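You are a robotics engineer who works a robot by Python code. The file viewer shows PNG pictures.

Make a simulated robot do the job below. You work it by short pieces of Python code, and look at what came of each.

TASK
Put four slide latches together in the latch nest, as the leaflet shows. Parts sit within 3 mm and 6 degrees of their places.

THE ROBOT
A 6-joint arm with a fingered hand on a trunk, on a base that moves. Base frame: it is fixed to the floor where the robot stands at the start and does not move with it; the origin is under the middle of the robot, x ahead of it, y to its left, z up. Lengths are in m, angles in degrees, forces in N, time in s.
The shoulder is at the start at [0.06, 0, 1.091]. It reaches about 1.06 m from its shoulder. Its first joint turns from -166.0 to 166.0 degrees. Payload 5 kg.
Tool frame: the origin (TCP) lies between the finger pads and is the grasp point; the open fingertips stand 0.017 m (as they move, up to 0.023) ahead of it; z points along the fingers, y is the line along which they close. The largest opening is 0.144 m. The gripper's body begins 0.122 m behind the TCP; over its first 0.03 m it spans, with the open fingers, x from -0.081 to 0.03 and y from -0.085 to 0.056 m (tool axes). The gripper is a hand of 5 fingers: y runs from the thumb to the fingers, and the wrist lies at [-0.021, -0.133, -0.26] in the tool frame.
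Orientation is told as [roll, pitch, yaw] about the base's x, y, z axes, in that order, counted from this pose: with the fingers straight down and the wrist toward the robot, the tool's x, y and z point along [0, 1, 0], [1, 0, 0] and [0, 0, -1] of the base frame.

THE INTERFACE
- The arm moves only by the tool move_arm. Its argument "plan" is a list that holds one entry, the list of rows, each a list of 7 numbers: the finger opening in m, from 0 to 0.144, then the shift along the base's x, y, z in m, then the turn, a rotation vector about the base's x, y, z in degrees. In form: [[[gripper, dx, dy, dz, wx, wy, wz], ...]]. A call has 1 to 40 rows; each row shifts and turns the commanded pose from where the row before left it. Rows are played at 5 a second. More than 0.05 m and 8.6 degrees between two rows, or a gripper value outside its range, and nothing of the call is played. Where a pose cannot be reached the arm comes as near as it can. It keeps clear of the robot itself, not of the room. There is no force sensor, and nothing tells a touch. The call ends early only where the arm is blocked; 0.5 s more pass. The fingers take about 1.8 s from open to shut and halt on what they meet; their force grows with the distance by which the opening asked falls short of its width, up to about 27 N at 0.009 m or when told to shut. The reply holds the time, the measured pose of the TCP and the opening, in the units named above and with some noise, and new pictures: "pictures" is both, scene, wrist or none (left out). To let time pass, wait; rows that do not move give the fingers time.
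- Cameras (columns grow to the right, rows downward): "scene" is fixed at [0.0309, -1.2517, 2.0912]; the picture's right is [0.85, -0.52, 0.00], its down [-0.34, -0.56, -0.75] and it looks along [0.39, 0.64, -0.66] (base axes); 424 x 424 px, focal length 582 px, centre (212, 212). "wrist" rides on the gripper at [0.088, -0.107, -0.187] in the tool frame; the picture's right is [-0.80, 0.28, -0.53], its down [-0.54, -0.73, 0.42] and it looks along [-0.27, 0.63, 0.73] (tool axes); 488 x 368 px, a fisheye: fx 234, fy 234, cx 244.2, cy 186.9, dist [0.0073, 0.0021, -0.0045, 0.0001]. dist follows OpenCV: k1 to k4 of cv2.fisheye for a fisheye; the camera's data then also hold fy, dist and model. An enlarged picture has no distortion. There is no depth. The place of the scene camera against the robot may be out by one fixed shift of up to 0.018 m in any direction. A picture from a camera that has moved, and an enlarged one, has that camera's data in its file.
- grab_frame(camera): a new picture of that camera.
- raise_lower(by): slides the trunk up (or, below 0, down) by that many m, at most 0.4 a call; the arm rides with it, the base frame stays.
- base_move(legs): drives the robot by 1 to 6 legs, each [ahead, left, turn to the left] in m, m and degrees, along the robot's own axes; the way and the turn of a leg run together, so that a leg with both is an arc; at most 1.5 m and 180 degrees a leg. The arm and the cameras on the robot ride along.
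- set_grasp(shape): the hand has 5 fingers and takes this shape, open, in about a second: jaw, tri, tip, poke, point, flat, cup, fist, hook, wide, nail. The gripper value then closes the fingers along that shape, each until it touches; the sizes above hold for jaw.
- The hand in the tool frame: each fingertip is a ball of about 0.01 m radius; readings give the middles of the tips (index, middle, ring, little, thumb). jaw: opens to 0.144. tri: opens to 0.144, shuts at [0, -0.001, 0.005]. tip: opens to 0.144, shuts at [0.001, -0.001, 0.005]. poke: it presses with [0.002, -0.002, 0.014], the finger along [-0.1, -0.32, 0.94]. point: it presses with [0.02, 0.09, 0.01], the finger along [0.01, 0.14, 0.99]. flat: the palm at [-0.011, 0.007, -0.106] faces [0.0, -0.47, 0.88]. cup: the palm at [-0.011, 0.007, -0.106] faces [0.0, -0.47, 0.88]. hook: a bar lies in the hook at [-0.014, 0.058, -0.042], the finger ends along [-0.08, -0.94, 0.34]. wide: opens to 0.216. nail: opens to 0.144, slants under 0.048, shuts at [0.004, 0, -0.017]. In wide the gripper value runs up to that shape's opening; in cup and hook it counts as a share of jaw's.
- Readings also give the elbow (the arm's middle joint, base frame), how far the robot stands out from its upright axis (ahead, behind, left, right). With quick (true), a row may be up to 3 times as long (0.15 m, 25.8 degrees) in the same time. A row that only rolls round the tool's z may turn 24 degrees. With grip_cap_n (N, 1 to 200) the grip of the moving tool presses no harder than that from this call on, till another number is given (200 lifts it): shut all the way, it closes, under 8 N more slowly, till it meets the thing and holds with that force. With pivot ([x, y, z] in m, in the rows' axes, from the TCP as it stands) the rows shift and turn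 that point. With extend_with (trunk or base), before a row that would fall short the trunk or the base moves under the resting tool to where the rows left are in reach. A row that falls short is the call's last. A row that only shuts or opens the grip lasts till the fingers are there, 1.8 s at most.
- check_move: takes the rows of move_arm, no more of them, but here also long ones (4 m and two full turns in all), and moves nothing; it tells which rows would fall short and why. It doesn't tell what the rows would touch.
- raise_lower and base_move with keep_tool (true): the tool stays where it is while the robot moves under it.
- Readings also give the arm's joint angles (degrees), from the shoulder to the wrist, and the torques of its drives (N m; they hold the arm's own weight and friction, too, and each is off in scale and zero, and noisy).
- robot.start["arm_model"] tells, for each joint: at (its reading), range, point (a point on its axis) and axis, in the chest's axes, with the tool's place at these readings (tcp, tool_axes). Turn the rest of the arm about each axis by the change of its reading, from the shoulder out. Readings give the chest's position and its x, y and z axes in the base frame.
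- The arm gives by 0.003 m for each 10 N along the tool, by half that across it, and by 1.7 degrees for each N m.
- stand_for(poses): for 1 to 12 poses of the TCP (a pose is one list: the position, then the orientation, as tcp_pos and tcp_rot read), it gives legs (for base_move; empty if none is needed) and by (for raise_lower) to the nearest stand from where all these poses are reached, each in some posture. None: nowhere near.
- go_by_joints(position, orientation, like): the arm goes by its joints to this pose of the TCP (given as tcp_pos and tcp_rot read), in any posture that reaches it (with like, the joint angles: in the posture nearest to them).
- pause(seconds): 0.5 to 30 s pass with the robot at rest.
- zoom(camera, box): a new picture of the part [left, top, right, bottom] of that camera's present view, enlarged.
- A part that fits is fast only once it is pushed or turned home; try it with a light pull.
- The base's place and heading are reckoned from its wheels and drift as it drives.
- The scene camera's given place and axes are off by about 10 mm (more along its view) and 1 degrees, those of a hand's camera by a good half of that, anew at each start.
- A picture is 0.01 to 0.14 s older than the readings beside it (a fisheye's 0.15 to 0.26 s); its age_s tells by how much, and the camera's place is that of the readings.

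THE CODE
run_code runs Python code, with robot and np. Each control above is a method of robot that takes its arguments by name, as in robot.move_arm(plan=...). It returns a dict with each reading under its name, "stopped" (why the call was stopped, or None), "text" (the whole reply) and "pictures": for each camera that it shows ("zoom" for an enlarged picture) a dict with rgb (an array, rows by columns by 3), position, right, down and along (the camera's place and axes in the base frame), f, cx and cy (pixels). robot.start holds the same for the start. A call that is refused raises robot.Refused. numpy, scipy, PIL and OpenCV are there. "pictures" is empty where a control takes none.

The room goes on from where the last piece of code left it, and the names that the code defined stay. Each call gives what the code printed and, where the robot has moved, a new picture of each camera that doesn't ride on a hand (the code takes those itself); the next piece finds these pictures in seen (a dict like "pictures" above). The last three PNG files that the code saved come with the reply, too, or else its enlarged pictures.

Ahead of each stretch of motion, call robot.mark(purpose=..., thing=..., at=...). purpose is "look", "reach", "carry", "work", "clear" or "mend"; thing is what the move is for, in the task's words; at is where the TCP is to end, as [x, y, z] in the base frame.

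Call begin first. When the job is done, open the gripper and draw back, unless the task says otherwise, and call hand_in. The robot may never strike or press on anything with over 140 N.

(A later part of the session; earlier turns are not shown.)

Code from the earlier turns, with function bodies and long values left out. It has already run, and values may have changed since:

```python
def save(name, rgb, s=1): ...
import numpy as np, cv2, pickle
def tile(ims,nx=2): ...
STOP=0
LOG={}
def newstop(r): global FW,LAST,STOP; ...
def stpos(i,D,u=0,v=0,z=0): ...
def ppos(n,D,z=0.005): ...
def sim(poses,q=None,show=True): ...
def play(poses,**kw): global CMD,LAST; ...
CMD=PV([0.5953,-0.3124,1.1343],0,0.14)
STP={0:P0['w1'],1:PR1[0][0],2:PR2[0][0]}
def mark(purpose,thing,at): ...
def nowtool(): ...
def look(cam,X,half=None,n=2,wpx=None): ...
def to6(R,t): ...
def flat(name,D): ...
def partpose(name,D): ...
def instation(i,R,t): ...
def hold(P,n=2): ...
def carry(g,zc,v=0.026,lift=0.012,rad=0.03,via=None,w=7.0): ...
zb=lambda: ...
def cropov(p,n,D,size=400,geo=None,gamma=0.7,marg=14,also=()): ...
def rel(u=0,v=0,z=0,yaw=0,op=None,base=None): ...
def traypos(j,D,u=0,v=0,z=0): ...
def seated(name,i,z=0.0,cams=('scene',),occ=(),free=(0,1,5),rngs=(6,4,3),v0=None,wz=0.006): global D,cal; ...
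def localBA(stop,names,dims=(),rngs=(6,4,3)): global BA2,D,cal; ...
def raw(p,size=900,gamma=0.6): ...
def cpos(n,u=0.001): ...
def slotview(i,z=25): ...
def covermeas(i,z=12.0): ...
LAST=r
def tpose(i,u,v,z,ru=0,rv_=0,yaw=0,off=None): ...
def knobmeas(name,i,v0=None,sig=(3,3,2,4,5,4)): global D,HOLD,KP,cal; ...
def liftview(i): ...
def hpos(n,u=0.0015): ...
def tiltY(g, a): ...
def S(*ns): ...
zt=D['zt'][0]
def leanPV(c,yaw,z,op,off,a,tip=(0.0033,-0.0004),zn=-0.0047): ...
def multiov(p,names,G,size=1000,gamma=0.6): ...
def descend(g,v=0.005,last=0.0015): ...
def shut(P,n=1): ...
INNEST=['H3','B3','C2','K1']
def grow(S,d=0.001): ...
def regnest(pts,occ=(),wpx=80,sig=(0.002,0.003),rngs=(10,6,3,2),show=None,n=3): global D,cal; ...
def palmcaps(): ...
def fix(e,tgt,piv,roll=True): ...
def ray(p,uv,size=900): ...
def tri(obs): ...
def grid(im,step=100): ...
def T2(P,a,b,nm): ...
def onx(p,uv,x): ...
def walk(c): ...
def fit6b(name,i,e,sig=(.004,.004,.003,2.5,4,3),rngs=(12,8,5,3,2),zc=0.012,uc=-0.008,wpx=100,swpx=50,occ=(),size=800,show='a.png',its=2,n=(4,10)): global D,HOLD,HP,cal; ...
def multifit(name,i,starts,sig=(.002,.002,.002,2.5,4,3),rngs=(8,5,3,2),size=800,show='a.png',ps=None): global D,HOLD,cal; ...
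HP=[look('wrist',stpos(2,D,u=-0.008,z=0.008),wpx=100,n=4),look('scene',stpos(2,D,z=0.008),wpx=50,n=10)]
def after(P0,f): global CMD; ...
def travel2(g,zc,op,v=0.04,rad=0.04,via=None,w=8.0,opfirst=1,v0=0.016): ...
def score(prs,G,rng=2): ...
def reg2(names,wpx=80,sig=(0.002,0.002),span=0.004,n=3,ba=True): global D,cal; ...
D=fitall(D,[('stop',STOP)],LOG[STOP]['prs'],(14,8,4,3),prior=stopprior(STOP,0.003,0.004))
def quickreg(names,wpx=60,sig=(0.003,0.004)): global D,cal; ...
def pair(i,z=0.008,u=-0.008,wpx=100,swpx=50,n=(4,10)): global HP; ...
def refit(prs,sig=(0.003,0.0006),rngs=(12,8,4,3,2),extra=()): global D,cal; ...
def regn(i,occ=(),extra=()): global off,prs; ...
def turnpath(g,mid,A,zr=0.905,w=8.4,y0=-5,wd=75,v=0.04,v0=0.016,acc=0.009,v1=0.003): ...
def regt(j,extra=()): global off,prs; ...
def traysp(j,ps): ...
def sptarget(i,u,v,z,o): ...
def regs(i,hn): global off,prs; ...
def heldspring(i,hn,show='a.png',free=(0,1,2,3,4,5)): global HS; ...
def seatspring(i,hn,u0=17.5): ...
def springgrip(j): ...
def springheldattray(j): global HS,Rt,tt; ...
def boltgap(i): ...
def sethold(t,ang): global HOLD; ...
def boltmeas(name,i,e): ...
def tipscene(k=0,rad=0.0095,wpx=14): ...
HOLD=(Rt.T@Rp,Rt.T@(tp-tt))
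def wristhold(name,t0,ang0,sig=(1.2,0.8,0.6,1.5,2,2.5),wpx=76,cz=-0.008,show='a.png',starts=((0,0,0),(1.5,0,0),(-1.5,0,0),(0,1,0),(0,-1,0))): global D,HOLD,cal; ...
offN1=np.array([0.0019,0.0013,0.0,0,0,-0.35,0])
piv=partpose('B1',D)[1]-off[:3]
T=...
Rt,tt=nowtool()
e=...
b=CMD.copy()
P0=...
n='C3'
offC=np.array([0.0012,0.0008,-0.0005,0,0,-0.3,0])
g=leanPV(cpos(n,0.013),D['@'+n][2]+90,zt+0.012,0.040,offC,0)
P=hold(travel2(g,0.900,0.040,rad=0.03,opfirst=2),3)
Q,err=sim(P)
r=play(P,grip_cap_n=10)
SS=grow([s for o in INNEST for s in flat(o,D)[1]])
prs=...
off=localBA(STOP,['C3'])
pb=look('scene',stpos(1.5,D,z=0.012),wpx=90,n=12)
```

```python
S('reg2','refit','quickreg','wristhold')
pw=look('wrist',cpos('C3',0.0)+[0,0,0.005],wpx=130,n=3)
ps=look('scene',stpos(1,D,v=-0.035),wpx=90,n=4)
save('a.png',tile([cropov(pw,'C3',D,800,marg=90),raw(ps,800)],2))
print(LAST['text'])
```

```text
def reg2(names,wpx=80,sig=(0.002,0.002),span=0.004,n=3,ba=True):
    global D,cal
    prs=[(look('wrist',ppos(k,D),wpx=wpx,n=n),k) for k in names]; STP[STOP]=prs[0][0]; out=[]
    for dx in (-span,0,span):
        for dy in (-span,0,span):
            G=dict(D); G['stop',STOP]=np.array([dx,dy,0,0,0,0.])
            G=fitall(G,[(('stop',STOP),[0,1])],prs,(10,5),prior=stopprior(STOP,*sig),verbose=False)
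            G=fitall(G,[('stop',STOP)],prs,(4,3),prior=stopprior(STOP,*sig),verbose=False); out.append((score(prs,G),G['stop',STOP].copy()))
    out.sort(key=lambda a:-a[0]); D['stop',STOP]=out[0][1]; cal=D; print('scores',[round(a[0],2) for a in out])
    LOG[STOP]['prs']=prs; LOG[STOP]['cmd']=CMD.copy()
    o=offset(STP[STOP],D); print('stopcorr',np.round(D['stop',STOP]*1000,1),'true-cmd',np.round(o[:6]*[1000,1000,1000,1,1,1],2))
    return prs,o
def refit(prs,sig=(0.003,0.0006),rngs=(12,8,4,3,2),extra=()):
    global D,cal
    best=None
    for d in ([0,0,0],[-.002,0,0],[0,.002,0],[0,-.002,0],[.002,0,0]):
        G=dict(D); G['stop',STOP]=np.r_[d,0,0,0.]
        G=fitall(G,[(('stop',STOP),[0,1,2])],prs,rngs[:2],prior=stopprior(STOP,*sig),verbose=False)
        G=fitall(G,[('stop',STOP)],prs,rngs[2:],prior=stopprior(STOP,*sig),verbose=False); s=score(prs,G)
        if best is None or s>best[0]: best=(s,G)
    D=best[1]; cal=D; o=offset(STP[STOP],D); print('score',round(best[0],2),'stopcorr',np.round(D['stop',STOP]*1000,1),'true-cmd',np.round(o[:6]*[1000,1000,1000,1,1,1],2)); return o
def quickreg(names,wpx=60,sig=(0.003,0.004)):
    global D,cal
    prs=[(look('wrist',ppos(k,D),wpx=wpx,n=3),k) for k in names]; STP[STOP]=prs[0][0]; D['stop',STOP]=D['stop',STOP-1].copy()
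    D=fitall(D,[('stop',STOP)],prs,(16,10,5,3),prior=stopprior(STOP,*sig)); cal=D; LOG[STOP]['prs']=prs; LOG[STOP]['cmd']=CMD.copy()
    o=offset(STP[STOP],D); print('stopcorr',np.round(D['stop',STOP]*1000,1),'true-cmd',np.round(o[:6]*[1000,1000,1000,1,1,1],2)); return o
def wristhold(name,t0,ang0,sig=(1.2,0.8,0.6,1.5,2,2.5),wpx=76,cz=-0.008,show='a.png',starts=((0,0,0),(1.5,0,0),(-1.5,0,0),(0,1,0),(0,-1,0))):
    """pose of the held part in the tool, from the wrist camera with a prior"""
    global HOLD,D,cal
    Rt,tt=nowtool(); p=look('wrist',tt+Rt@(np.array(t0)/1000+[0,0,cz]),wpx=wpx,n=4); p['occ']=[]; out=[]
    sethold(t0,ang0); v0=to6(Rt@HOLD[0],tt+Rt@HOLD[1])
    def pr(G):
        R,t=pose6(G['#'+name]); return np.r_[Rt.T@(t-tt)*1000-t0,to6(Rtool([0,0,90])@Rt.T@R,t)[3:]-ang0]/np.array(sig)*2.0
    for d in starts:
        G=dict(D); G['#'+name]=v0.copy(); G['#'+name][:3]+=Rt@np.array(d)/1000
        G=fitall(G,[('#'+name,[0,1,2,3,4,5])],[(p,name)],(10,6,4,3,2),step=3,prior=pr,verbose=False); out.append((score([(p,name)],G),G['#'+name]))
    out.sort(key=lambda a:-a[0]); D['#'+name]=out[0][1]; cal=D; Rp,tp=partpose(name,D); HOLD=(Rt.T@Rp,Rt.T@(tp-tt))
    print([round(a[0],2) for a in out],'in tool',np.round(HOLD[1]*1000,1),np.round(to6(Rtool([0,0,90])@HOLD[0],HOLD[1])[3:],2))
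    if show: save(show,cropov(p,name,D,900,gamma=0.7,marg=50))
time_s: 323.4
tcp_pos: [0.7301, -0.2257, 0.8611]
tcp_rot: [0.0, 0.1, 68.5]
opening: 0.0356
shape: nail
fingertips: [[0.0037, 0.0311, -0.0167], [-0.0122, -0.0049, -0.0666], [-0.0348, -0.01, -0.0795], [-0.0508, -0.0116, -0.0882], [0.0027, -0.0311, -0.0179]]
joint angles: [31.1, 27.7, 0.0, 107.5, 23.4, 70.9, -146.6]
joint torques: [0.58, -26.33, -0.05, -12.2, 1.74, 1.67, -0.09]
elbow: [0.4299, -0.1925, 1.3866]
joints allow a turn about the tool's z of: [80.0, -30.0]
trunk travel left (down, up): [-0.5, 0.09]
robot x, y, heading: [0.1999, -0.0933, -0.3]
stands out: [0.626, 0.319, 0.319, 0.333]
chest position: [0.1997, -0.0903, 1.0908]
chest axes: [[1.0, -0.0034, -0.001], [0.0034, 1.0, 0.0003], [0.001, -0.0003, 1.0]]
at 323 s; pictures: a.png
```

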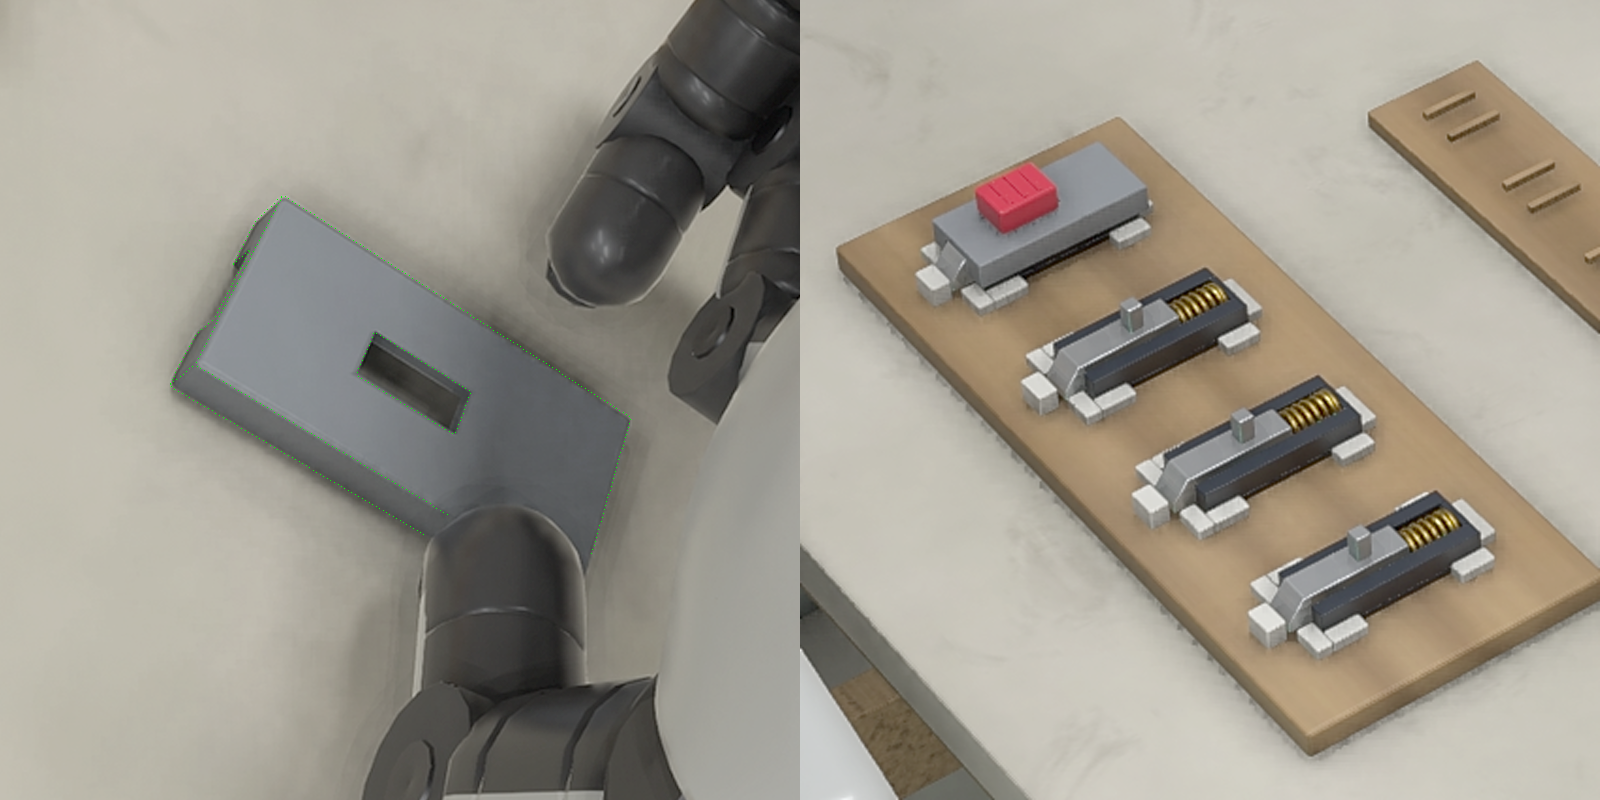

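```python
ims=[]
for nm,i,b in (('H2',1,'B1'),('H1',2,'B2'),('H4',3,'B4')):
    print('before',np.round(instation(i,*partpose(nm,D)),2),np.round(instation(i,*partpose(b,D)),2))
    ps=seated(nm,i,occ=[b]); ims.append(cropov(ps[0],nm,D,600,marg=20,also=(b,)))
ps=seated('H3',0,occ=['B3','C2','K1'],v0=D['#H3'].copy())
print(np.round(instation(0,*partpose('C2',D)),2))
save('a.png',tile(ims,3))
print(D['H']*1000,D['C']*1000,D['B']*1000,D['K']*1000)
```

```text
before [0.67 0.79 0.   0.   0.   0.12] [-16.5  -0.2   3.    0.    0.    0. ]
H2/s:135/163:0.17
H2 in station [0.5  0.19 0.   0.   0.   0.99]
before [0.4  0.49 0.   0.   0.   0.8 ] [-16.02   0.05   3.     0.     0.     0.06]
H1/s:140/166:0.22
H1 in station [0.41 0.49 0.   0.   0.   0.82]
before [ 0.24 -0.1   0.    0.    0.    0.08] [-16.7  -0.4   3.    0.    0.    0. ]
H4/s:143/169:0.18
H4 in station [-0.35 -0.14  0.    0.    0.    0.08]
H3/s:25/25:0.05
H3 in station [-0.3   0.92  0.    0.    0.    0.23]
[0.2 0.2 8.1 0.  0.  0.3]
[63.7214 25.5034 11.7578 13.2115  3.      2.8613] [ 69.8168  31.9254  10.2688 -12.3461   6.1256   7.9935  13.1468   7.2459] [47.9 11.8 11.8  7.3  3.3  9.   5.7 21.7] [23.7129 17.0201 10.1658]
at 323 s; pictures: a.png
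```

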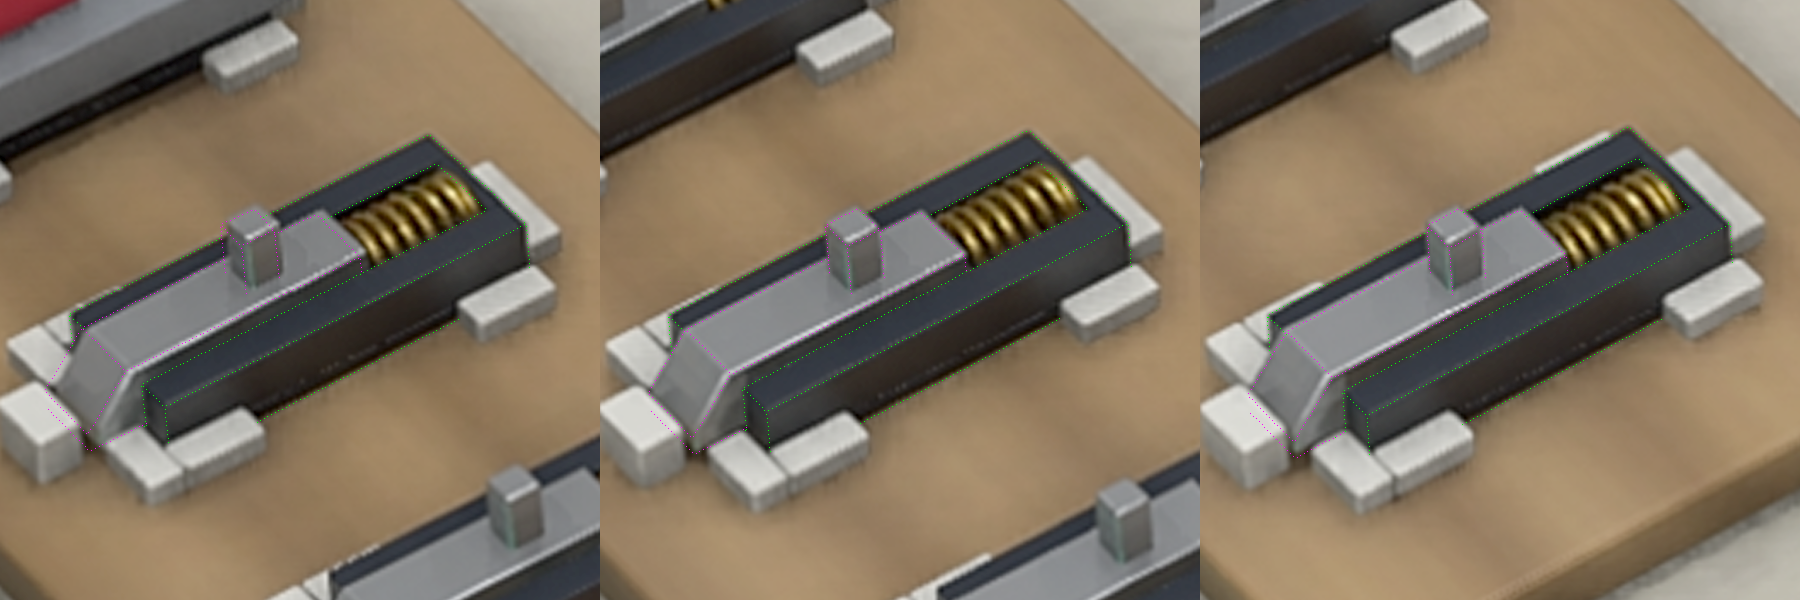

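```python
zt=D['zt'][0]
g=leanPV(cpos('C3',0.013),D['@C3'][2]+90,zt-0.0055,0.040,off,0)
mark('reach','cover',g)
P=shut(descend(g)); sim(P)
r=play(P,grip_cap_n=10)
if 0.022<r['opening']<0.031:
    sethold((16.3,0.2,-3.1),(0,0,0))
    h=tpose(1,0,0.5,31,3,-1.2,0.8,offN1); h[6]=0
    mark('carry','cover',h)
    P=carry(h,zb()+0.036,v=0.026,rad=0.025); P[:,6]=0; P=hold(P,3); sim(P)
    r=play(P); newstop(r)
    Rt,tt=nowtool(); D['#C3']=to6(Rt@HOLD[0],tt+Rt@HOLD[1]); cal=D
    regn(1,['C3'])
    pair(1,z=0.028,u=-0.008,wpx=110,swpx=50)
    save('a.png',tile([raw(p,800) for p in HP],2))
```

```text
rows 6 ikerr 0.0 max step [0. 1. 0. 0. 0. 0.] end q [  32.   30.  107.   25.   69. -148.] min [  31.   28.  107.   23.   69. -148.] max [  32.   30.  108.   25.   71. -147.]
t 325.8 tcp-cmd mm [ 0.6  2.9 -1.2] rot [ 0.2  0.  -0.2] open 0.0298 tips [0.003, 0.0239, -0.0164] [0.0037, -0.0249, -0.0184]
rows 21 ikerr 0.0 max step [2. 3. 3. 1. 2. 2.] end q [   9.    5.  137.   26.   71. -158.] min [   9.    4.  107.   21.   69. -158.] max [  32.   30.  137.   26.   74. -146.]
t 330.6 tcp-cmd mm [ 2.1  3.1 -0.7] rot [ 0.3 -0.1 -0.3] open 0.028 tips [0.003, 0.0239, -0.0164] [0.003, -0.0248, -0.0177]
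stop 126 tcp [0.5751, -0.0003, 0.888] [-0.9, -3.1, 96.9] open 0.028 cam in tool [  87.9616 -108.5639 -186.9472]
score 0.63 stopcorr [ 0.1  0.1  1.1 -2.   2.9  0.4] true-cmd [ 1.78  1.77 -0.15  0.34 -0.16 -0.33]
at 331 s; pictures: scene, a.png
```

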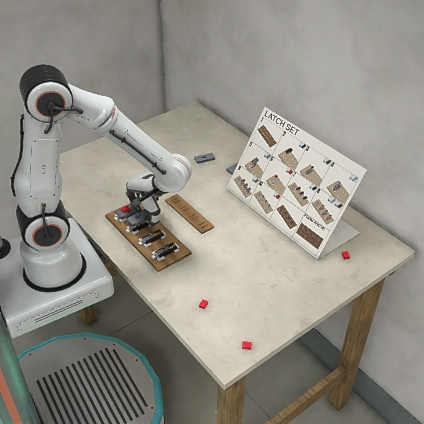

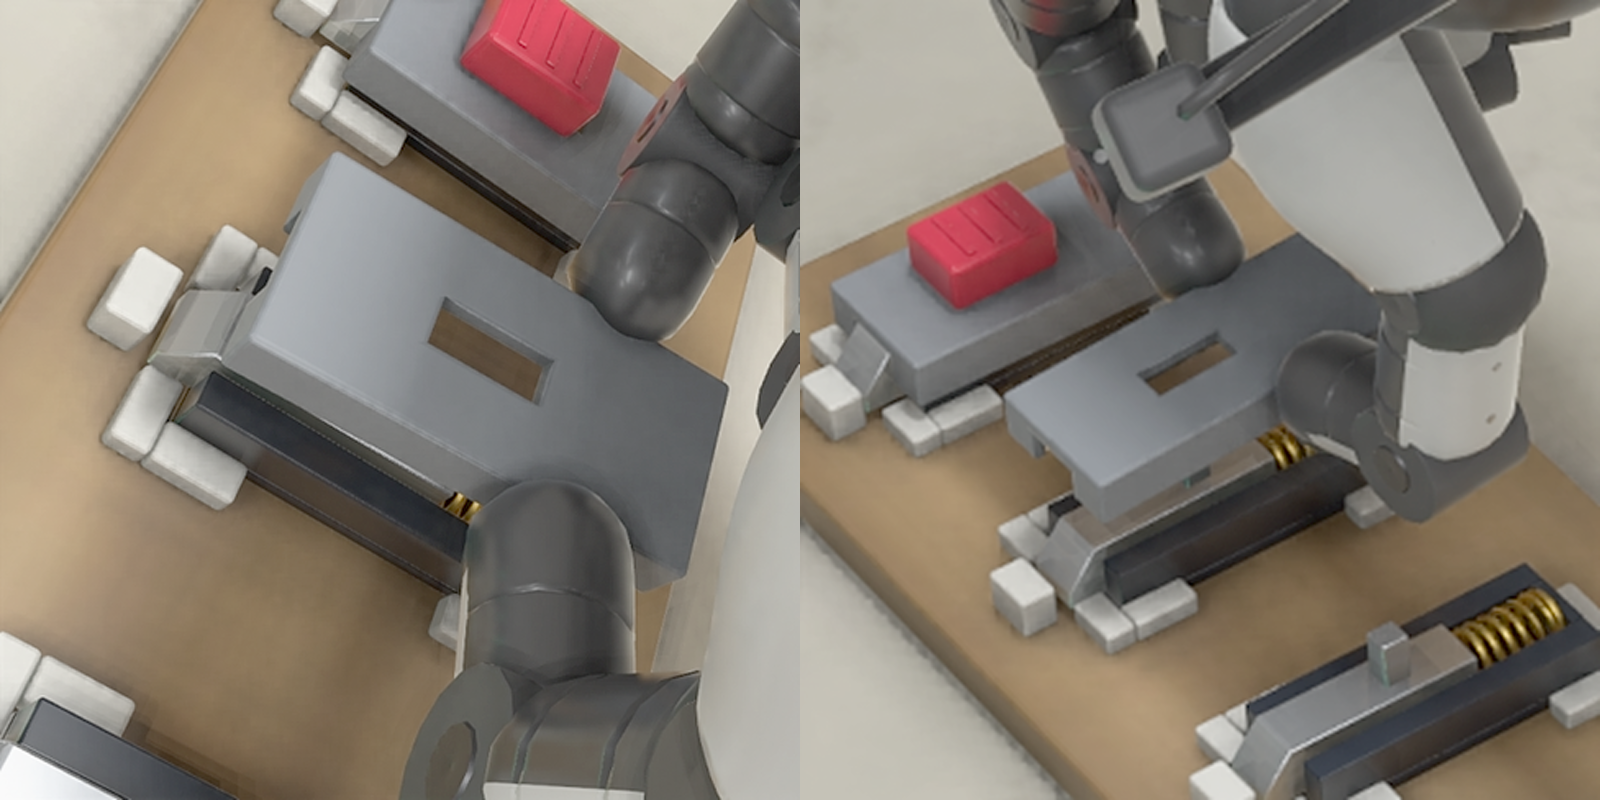

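```python
e=multifit('C3',1,[(0,0.5,31,3,-1.2,0.8),(0,1,30,3,-4,0.8),(1,1,29,3,-7,0.8),(-1,0,32,3,0,0.8),(0,2,31,5,-2,0.8)])
print(np.round(e,2))
```

```text
1.33 [-0.5   1.74 31.24  3.4  -2.37  2.23]
1.33 [-0.5   1.73 31.25  3.39 -2.36  2.24]
1.33 [-0.5   1.74 31.24  3.4  -2.36  2.24]
1.33 [-0.51  1.72 31.26  3.38 -2.35  2.24]
in tool [16.7  1.  -3.4]
[-0.5   1.74 31.24  3.4  -2.37  2.23]
at 331 s; pictures: a.png
```

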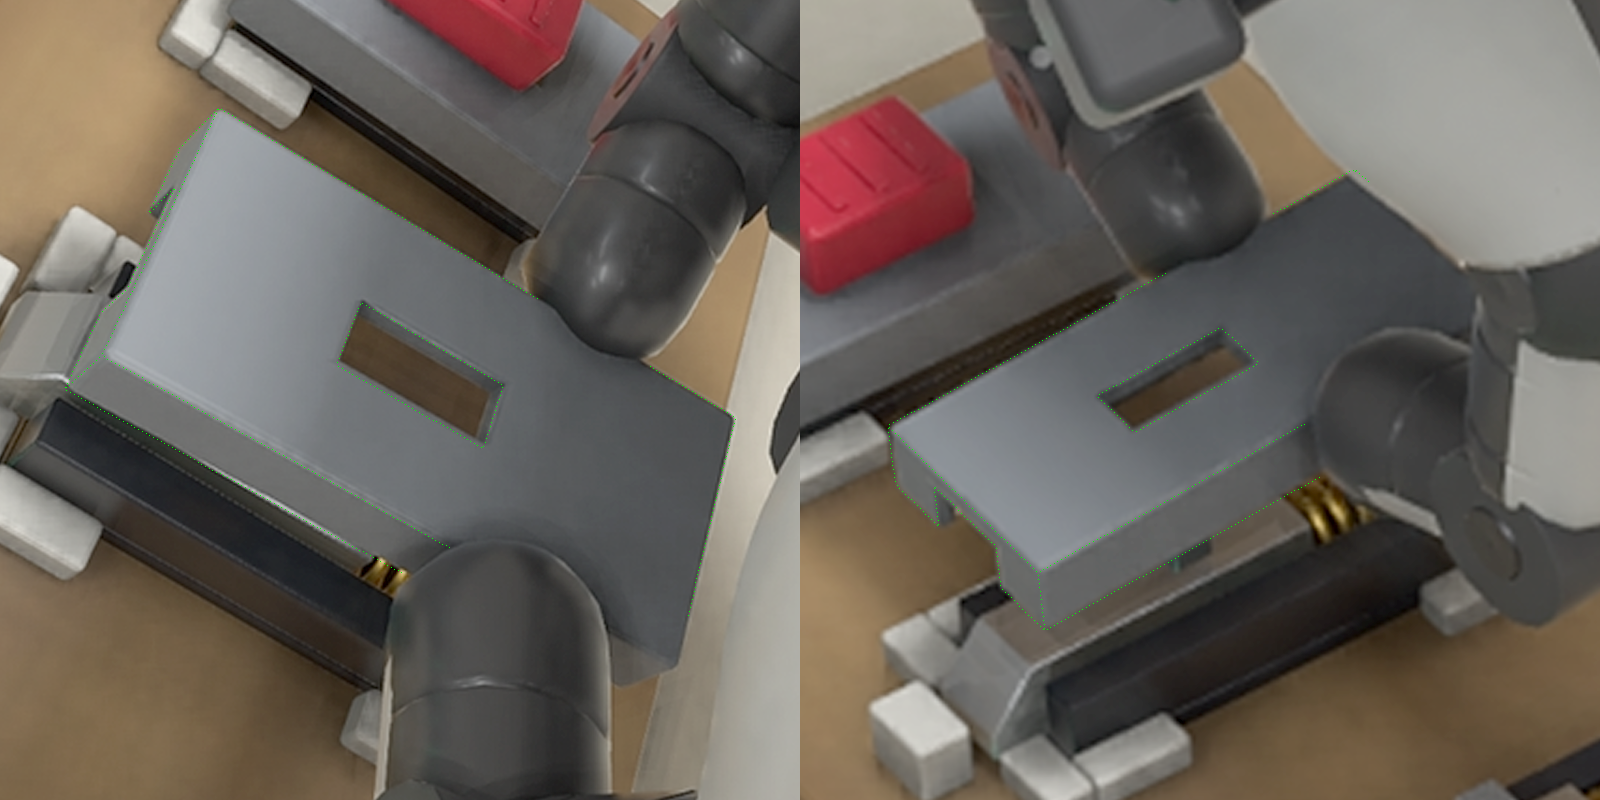

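```python
def piv(name): return partpose(name,D)[1]-off[:3]
def look2(name,i,starts=None,z=None,u=-0.008,**kw):
    Rt,tt=nowtool(); D['#'+name]=to6(Rt@HOLD[0],tt+Rt@HOLD[1]); e0=instation(i,*partpose(name,D))
    regn(i,[name]); Rt,tt=nowtool(); D['#'+name]=to6(Rt@HOLD[0],tt+Rt@HOLD[1]); e0=instation(i,*partpose(name,D)); print('expected',np.round(e0,2))
    pair(i,z=e0[2]/1000+0.003,u=u,wpx=110,swpx=44)
    st=[e0]+[e0+np.array(d) for d in (starts or [(0,0,1,0,1,0),(0,0,1,-2,0,0),(1,0,0,0,0,0),(0,1,0,0,0,0)])]
    return multifit(name,i,st,**kw)
g=fix(e,(-0.2,0.45,19.5,3.2,-1.3,1.0),piv('C3')); g[6]=0
mark('carry','cover',g)
P=hold(descend(g,0.004),3); sim(P); r=play(P); newstop(r)
e=look2('C3',1); print(np.round(e,2)); slotview(1,25.3)
```

```text
rows 7 ikerr 0.0 max step [0. 1. 0. 0. 1. 1.] end q [   9.    7.  137.   27.   69. -157.] min [   9.    5.  137.   26.   69. -158.] max [   9.    7.  137.   27.   70. -156.]
t 332.1 tcp-cmd mm [ 1.8  1.9 -1.6] rot [-0.3 -0.1 -0. ] open 0.028 tips [0.003, 0.0239, -0.0164] [0.003, -0.0248, -0.0177]
stop 127 tcp [0.5752, -0.0032, 0.875] [-0.4, -2.9, 95.9] open 0.028 cam in tool [  87.203  -109.782  -188.2078]
score 0.57 stopcorr [ 0.8  1.4  0.5 -2.5  2.3  1.7] true-cmd [ 2.33  1.12 -0.49 -0.   -0.32 -0.08]
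expected [ 0.26 -0.34 19.07  3.39 -1.63  1.22]
1.36 [ 0.28 -0.21 19.    3.12 -1.49  1.4 ]
1.36 [ 0.28 -0.21 19.    3.12 -1.49  1.4 ]
1.36 [ 0.27 -0.22 19.01  3.12 -1.49  1.41]
1.36 [ 0.28 -0.21 19.    3.12 -1.49  1.4 ]
in tool [16.7  1.1 -3.3]
[ 0.28 -0.21 19.    3.12 -1.49  1.4 ]
at 332 s; pictures: scene, a.png, b.png
```

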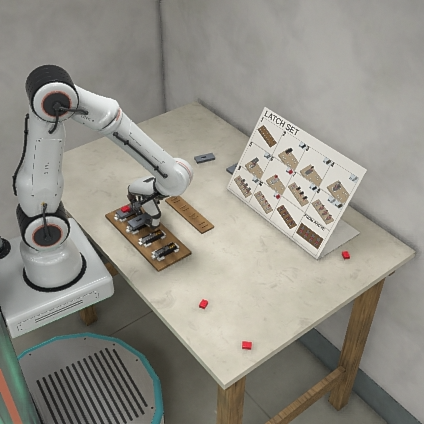

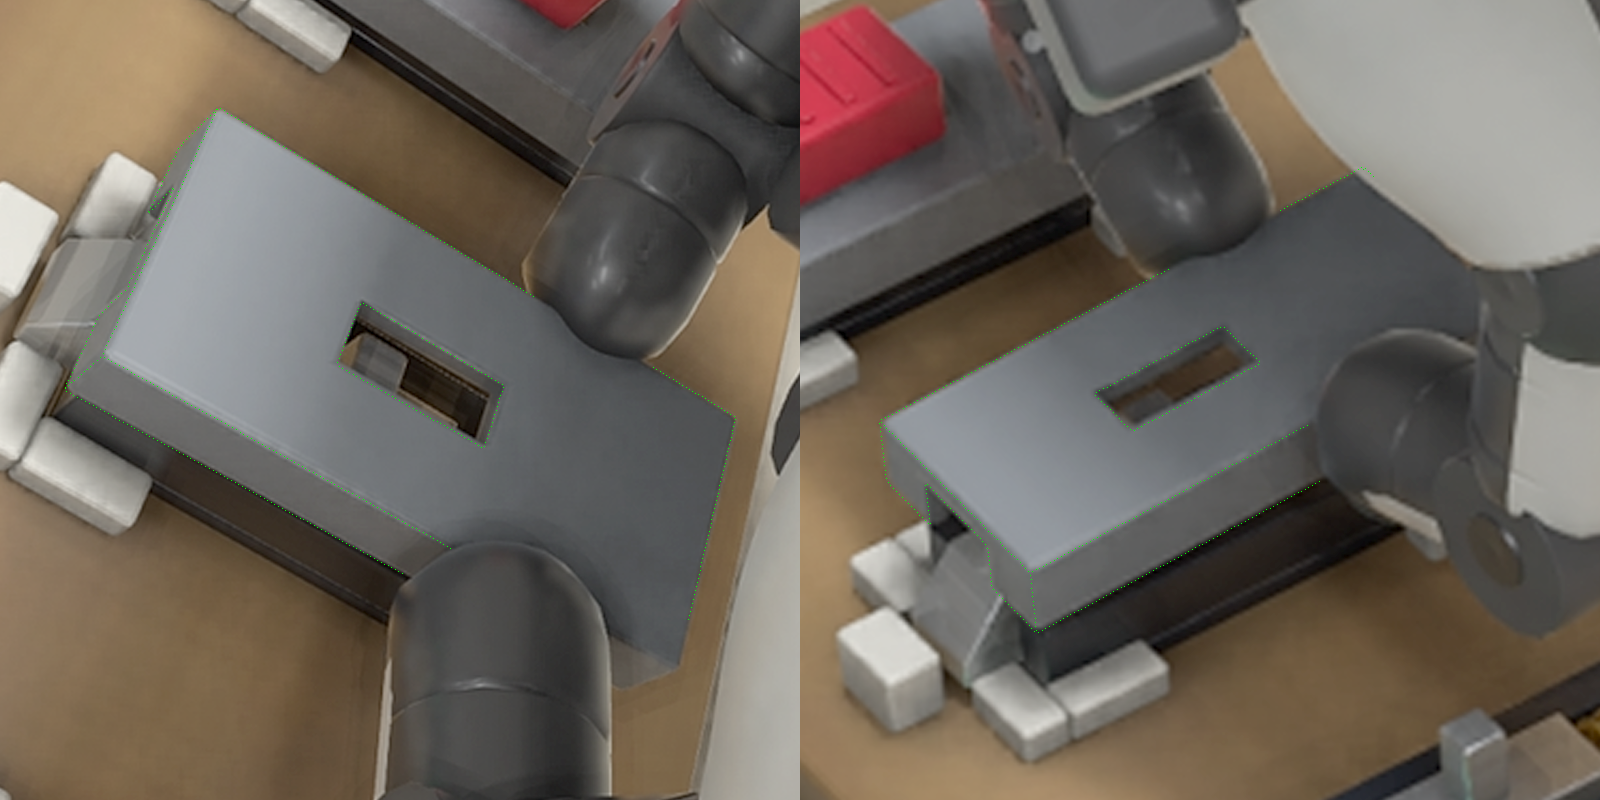

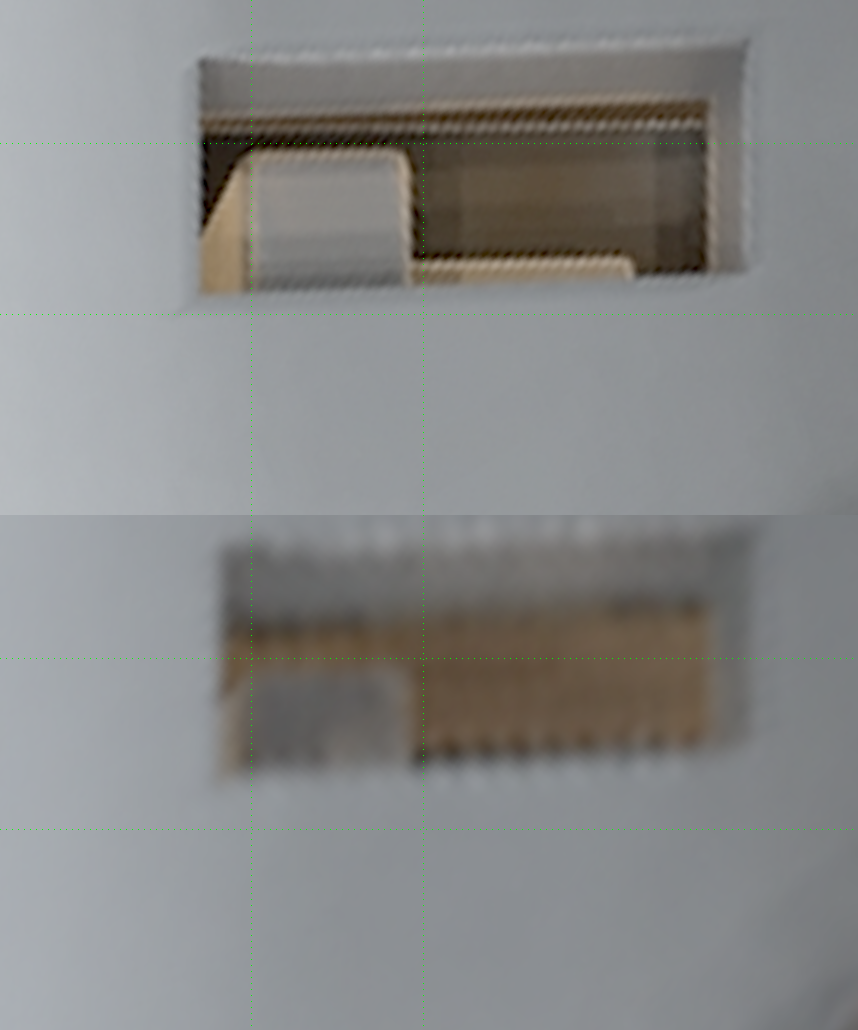

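```python
pv=piv('C3')
W=[fix(e,t,pv) for t in [(0.1,-0.05,17.6,3.15,-1.45,1.2),(0.0,-0.1,16.0,3.2,-1.4,1.1),(-0.4,-0.8,14.3,3.2,-1.4,1.0),(-0.5,-0.9,12.8,3.2,-1.4,1.0),(-0.5,-0.9,11.7,3.2,-1.4,1.0)]]
P=np.array(W); P[:,6]=0; mark('carry','cover',P[-1]); P=hold(P,3)
r=play(P); newstop(r)
e=look2('C3',1); print(np.round(e,2))
pw,ps=covermeas(1,z=11.0)
```

```text
t 333.8 tcp-cmd mm [ 2.2  3.1 -1. ] rot [-0.1  0.4 -0.2] open 0.028 tips [0.003, 0.0239, -0.0164] [0.003, -0.0248, -0.0177]
stop 128 tcp [0.5749, -0.0028, 0.8683] [-0.1, -2.5, 95.3] open 0.028 cam in tool [  86.1243 -109.7236 -188.1156]
score 0.56 stopcorr [-0.4  0.8  1.1 -2.4  3.8  1.4] true-cmd [ 2.05  1.64  0.31  0.3   0.27 -0.18]
expected [-0.7  -0.29 12.58  2.62 -1.08  0.91]
1.31 [-0.65 -0.18 12.48  2.68 -1.15  1.01]
1.31 [-0.64 -0.16 12.45  2.7  -1.16  1.  ]
1.31 [-0.64 -0.16 12.45  2.7  -1.16  0.99]
1.31 [-0.64 -0.15 12.44  2.7  -1.16  0.98]
in tool [16.7  1.2 -3.2]
[-0.65 -0.18 12.48  2.68 -1.15  1.01]
w near bottom [(-16.4, 1.19), (-16.85, 1.27)] [(-16.0, 0.73), (-17.0, 0.28), (-17.4, 0.31), (-18.7, 0.59)] [(-19.65, 0.04), (-20.35, 0.05), (-21.55, 0.02)]
w far top [(16.1, 0.52)] [(15.4, 0.31)]
w front bottom [(-38.75, 0.08), (-38.15, 0.2), (-37.5, 0.11), (-36.25, 0.1), (-35.35, 0.24), (-33.25, 0.13)] slot u [(-12.65, 0.6), (1.7, 0.29), (6.1, 0.33)]
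s near bottom [(-16.25, 0.4), (-19.3, 0.58)] [(-15.7, 0.37), (-19.9, 0.15), (-20.85, 0.17)] [(-14.85, 0.03), (-16.0, 0.02), (-17.9, 0.01), (-20.8, 0.03)]
s far top [(16.3, 0.36)] [(16.15, 0.18)]
s front bottom [(-38.35, 0.08), (-35.05, 0.06), (-33.9, 0.03)] slot u [(-12.45, 0.31), (-8.7, 0.13)]
at 334 s; pictures: scene, a.png
```

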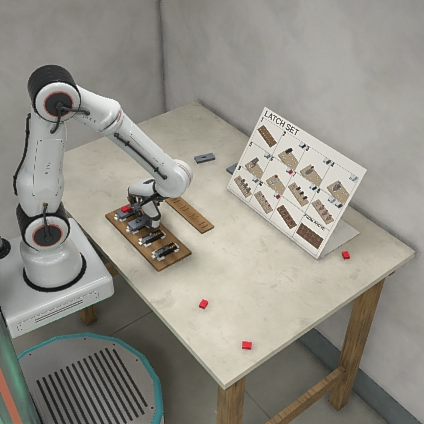

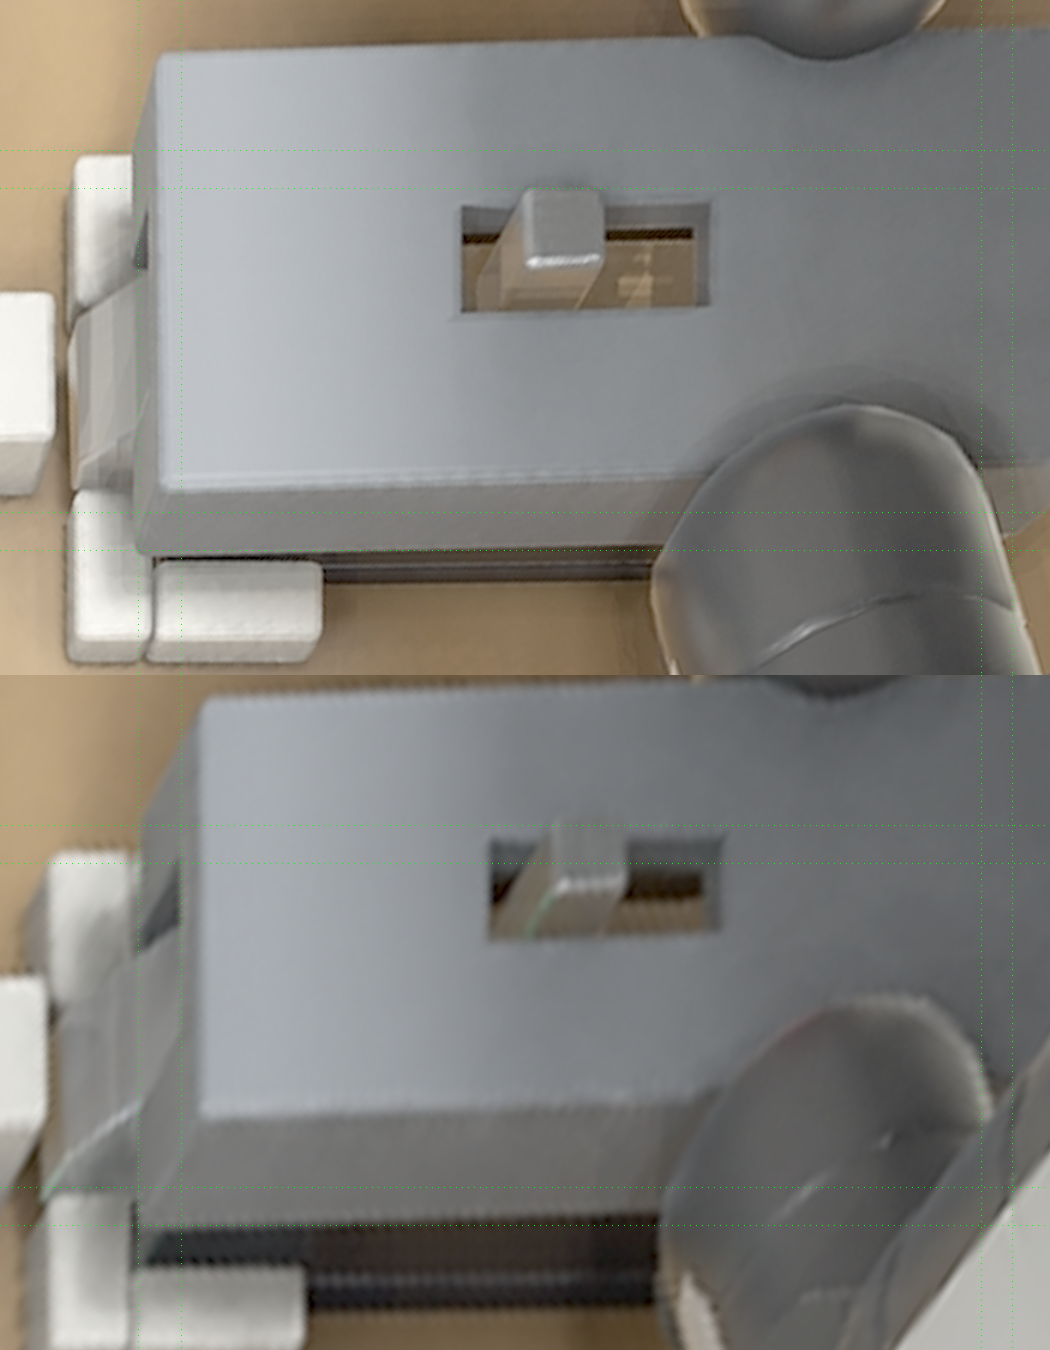

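```python
B0=CMD.copy()
P=np.array([rel(1.3,0,-0.3),rel(2.6,0,-0.7),rel(2.7,0.9,-1.2),rel(2.7,1.8,-1.8)]); P[:,6]=0
mark('work','cover',P[-1]); r=play(hold(P,3)); newstop(r)
e=look2('C3',1); print(np.round(e,2))
pw,ps=covermeas(1,z=10.0)
```

```text
t 335.3 tcp-cmd mm [1.6 2.3 0.2] rot [-0.1  0.4 -0.2] open 0.028 tips [0.003, 0.0239, -0.0164] [0.003, -0.0248, -0.0177]
stop 129 tcp [0.5768, -0.0016, 0.8677] [-0.1, -2.5, 95.3] open 0.028 cam in tool [  86.7415 -109.8977 -187.4236]
score 0.58 stopcorr [ 0.4  0.9  0.6 -0.3  1.4  0.8] true-cmd [ 2.11  0.97  0.57  0.15  0.22 -0.17]
expected [ 2.02  0.93 10.9   2.73 -1.3   1.03]
1.32 [ 1.56  0.79 11.68  2.71  0.84  0.6 ]
1.32 [ 1.56  0.79 11.68  2.71  0.84  0.61]
1.32 [ 1.55  0.78 11.69  2.7   0.85  0.61]
1.32 [ 1.55  0.78 11.69  2.7   0.85  0.62]
in tool [17.1  1.1 -4. ]
[ 1.56  0.79 11.68  2.71  0.84  0.6 ]
w near bottom [(-14.6, 0.79), (-16.35, 1.22)] [(-14.55, 0.75), (-16.15, 0.27), (-16.5, 0.32), (-17.8, 0.52)] [(-18.6, 0.02), (-19.1, 0.06), (-20.05, 0.06), (-21.15, 0.05)]
w far top [(18.25, 0.43)] [(16.1, 0.27)]
w front bottom [(-35.65, 0.16), (-34.2, 0.24), (-33.65, 0.43), (-33.2, 0.4), (-32.8, 0.26)] slot u [(-10.45, 0.13), (-9.85, 0.13), (-9.2, 0.05), (-6.85, 0.07), (3.95, 0.06), (6.65, 0.13), (7.05, 0.1), (8.75, 0.1)]
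s near bottom [(-13.85, 0.27), (-18.35, 0.66)] [(-13.95, 0.37), (-18.6, 0.13), (-19.55, 0.16), (-21.55, 0.34)] [(-20.5, 0.06)]
s far top [(18.75, 0.24)] [(16.65, 0.18)]
s front bottom [(-35.15, 0.15), (-33.7, 0.1), (-32.35, 0.32)] slot u [(-12.2, 0.02), (-11.15, 0.03), (-10.05, 0.03), (-9.15, 0.02), (-7.35, 0.04), (-6.3, 0.04), (-5.0, 0.02), (-3.9, 0.02), (-3.2, 0.03), (-1.85, 0.04), (0.0, 0.02), (0.75, 0.02), (1.85, 0.03), (4.9, 0.03), (7.0, 0.02), (7.75, 0.03), (9.65, 0.02)]
at 335 s; pictures: scene, a.png
```

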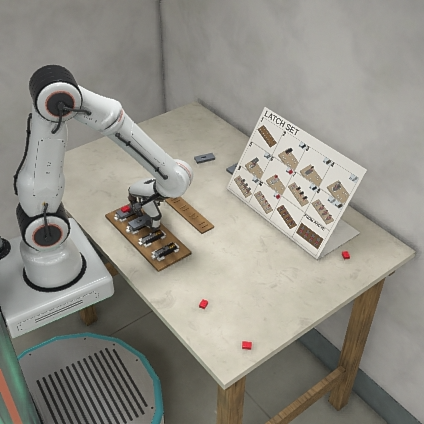

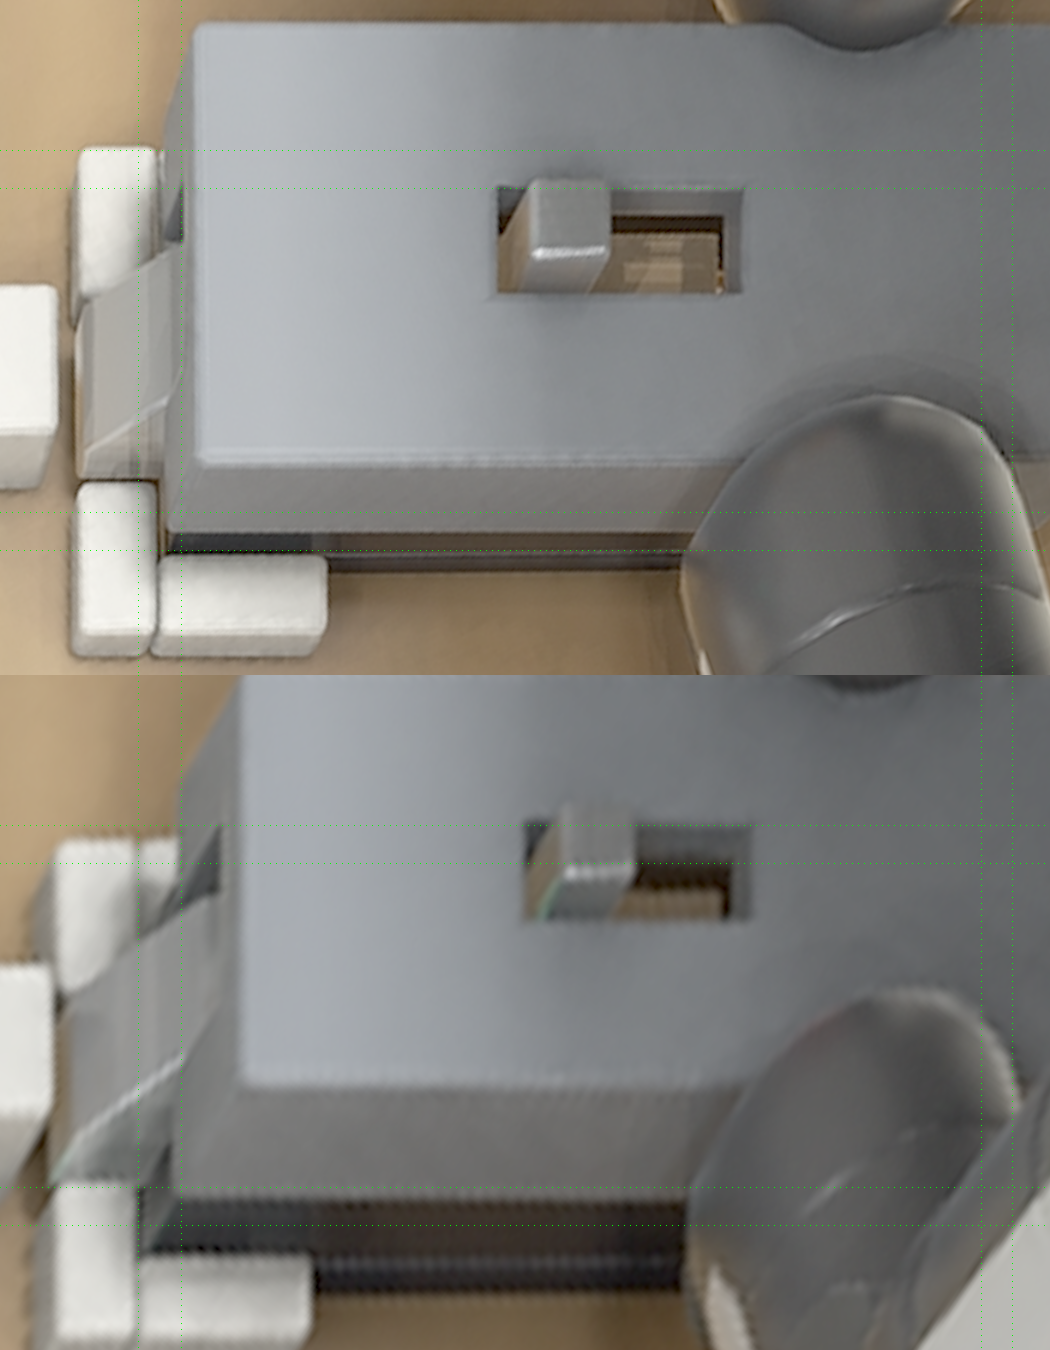

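```python
pw=look('wrist',stpos(1,D,u=-0.030,v=-0.004,z=0.010),wpx=44,n=4); ps=look('scene',stpos(1,D,u=-0.028,v=-0.002,z=0.010),wpx=20,n=16)
ov=[multiov(p,['C3','H2'],D,800,0.55) for p in (pw,ps)]
save('a.png',tile([raw(pw,800,0.55),raw(ps,800,0.55)]+ov,2))
```

```text
at 335 s; pictures: a.png
```

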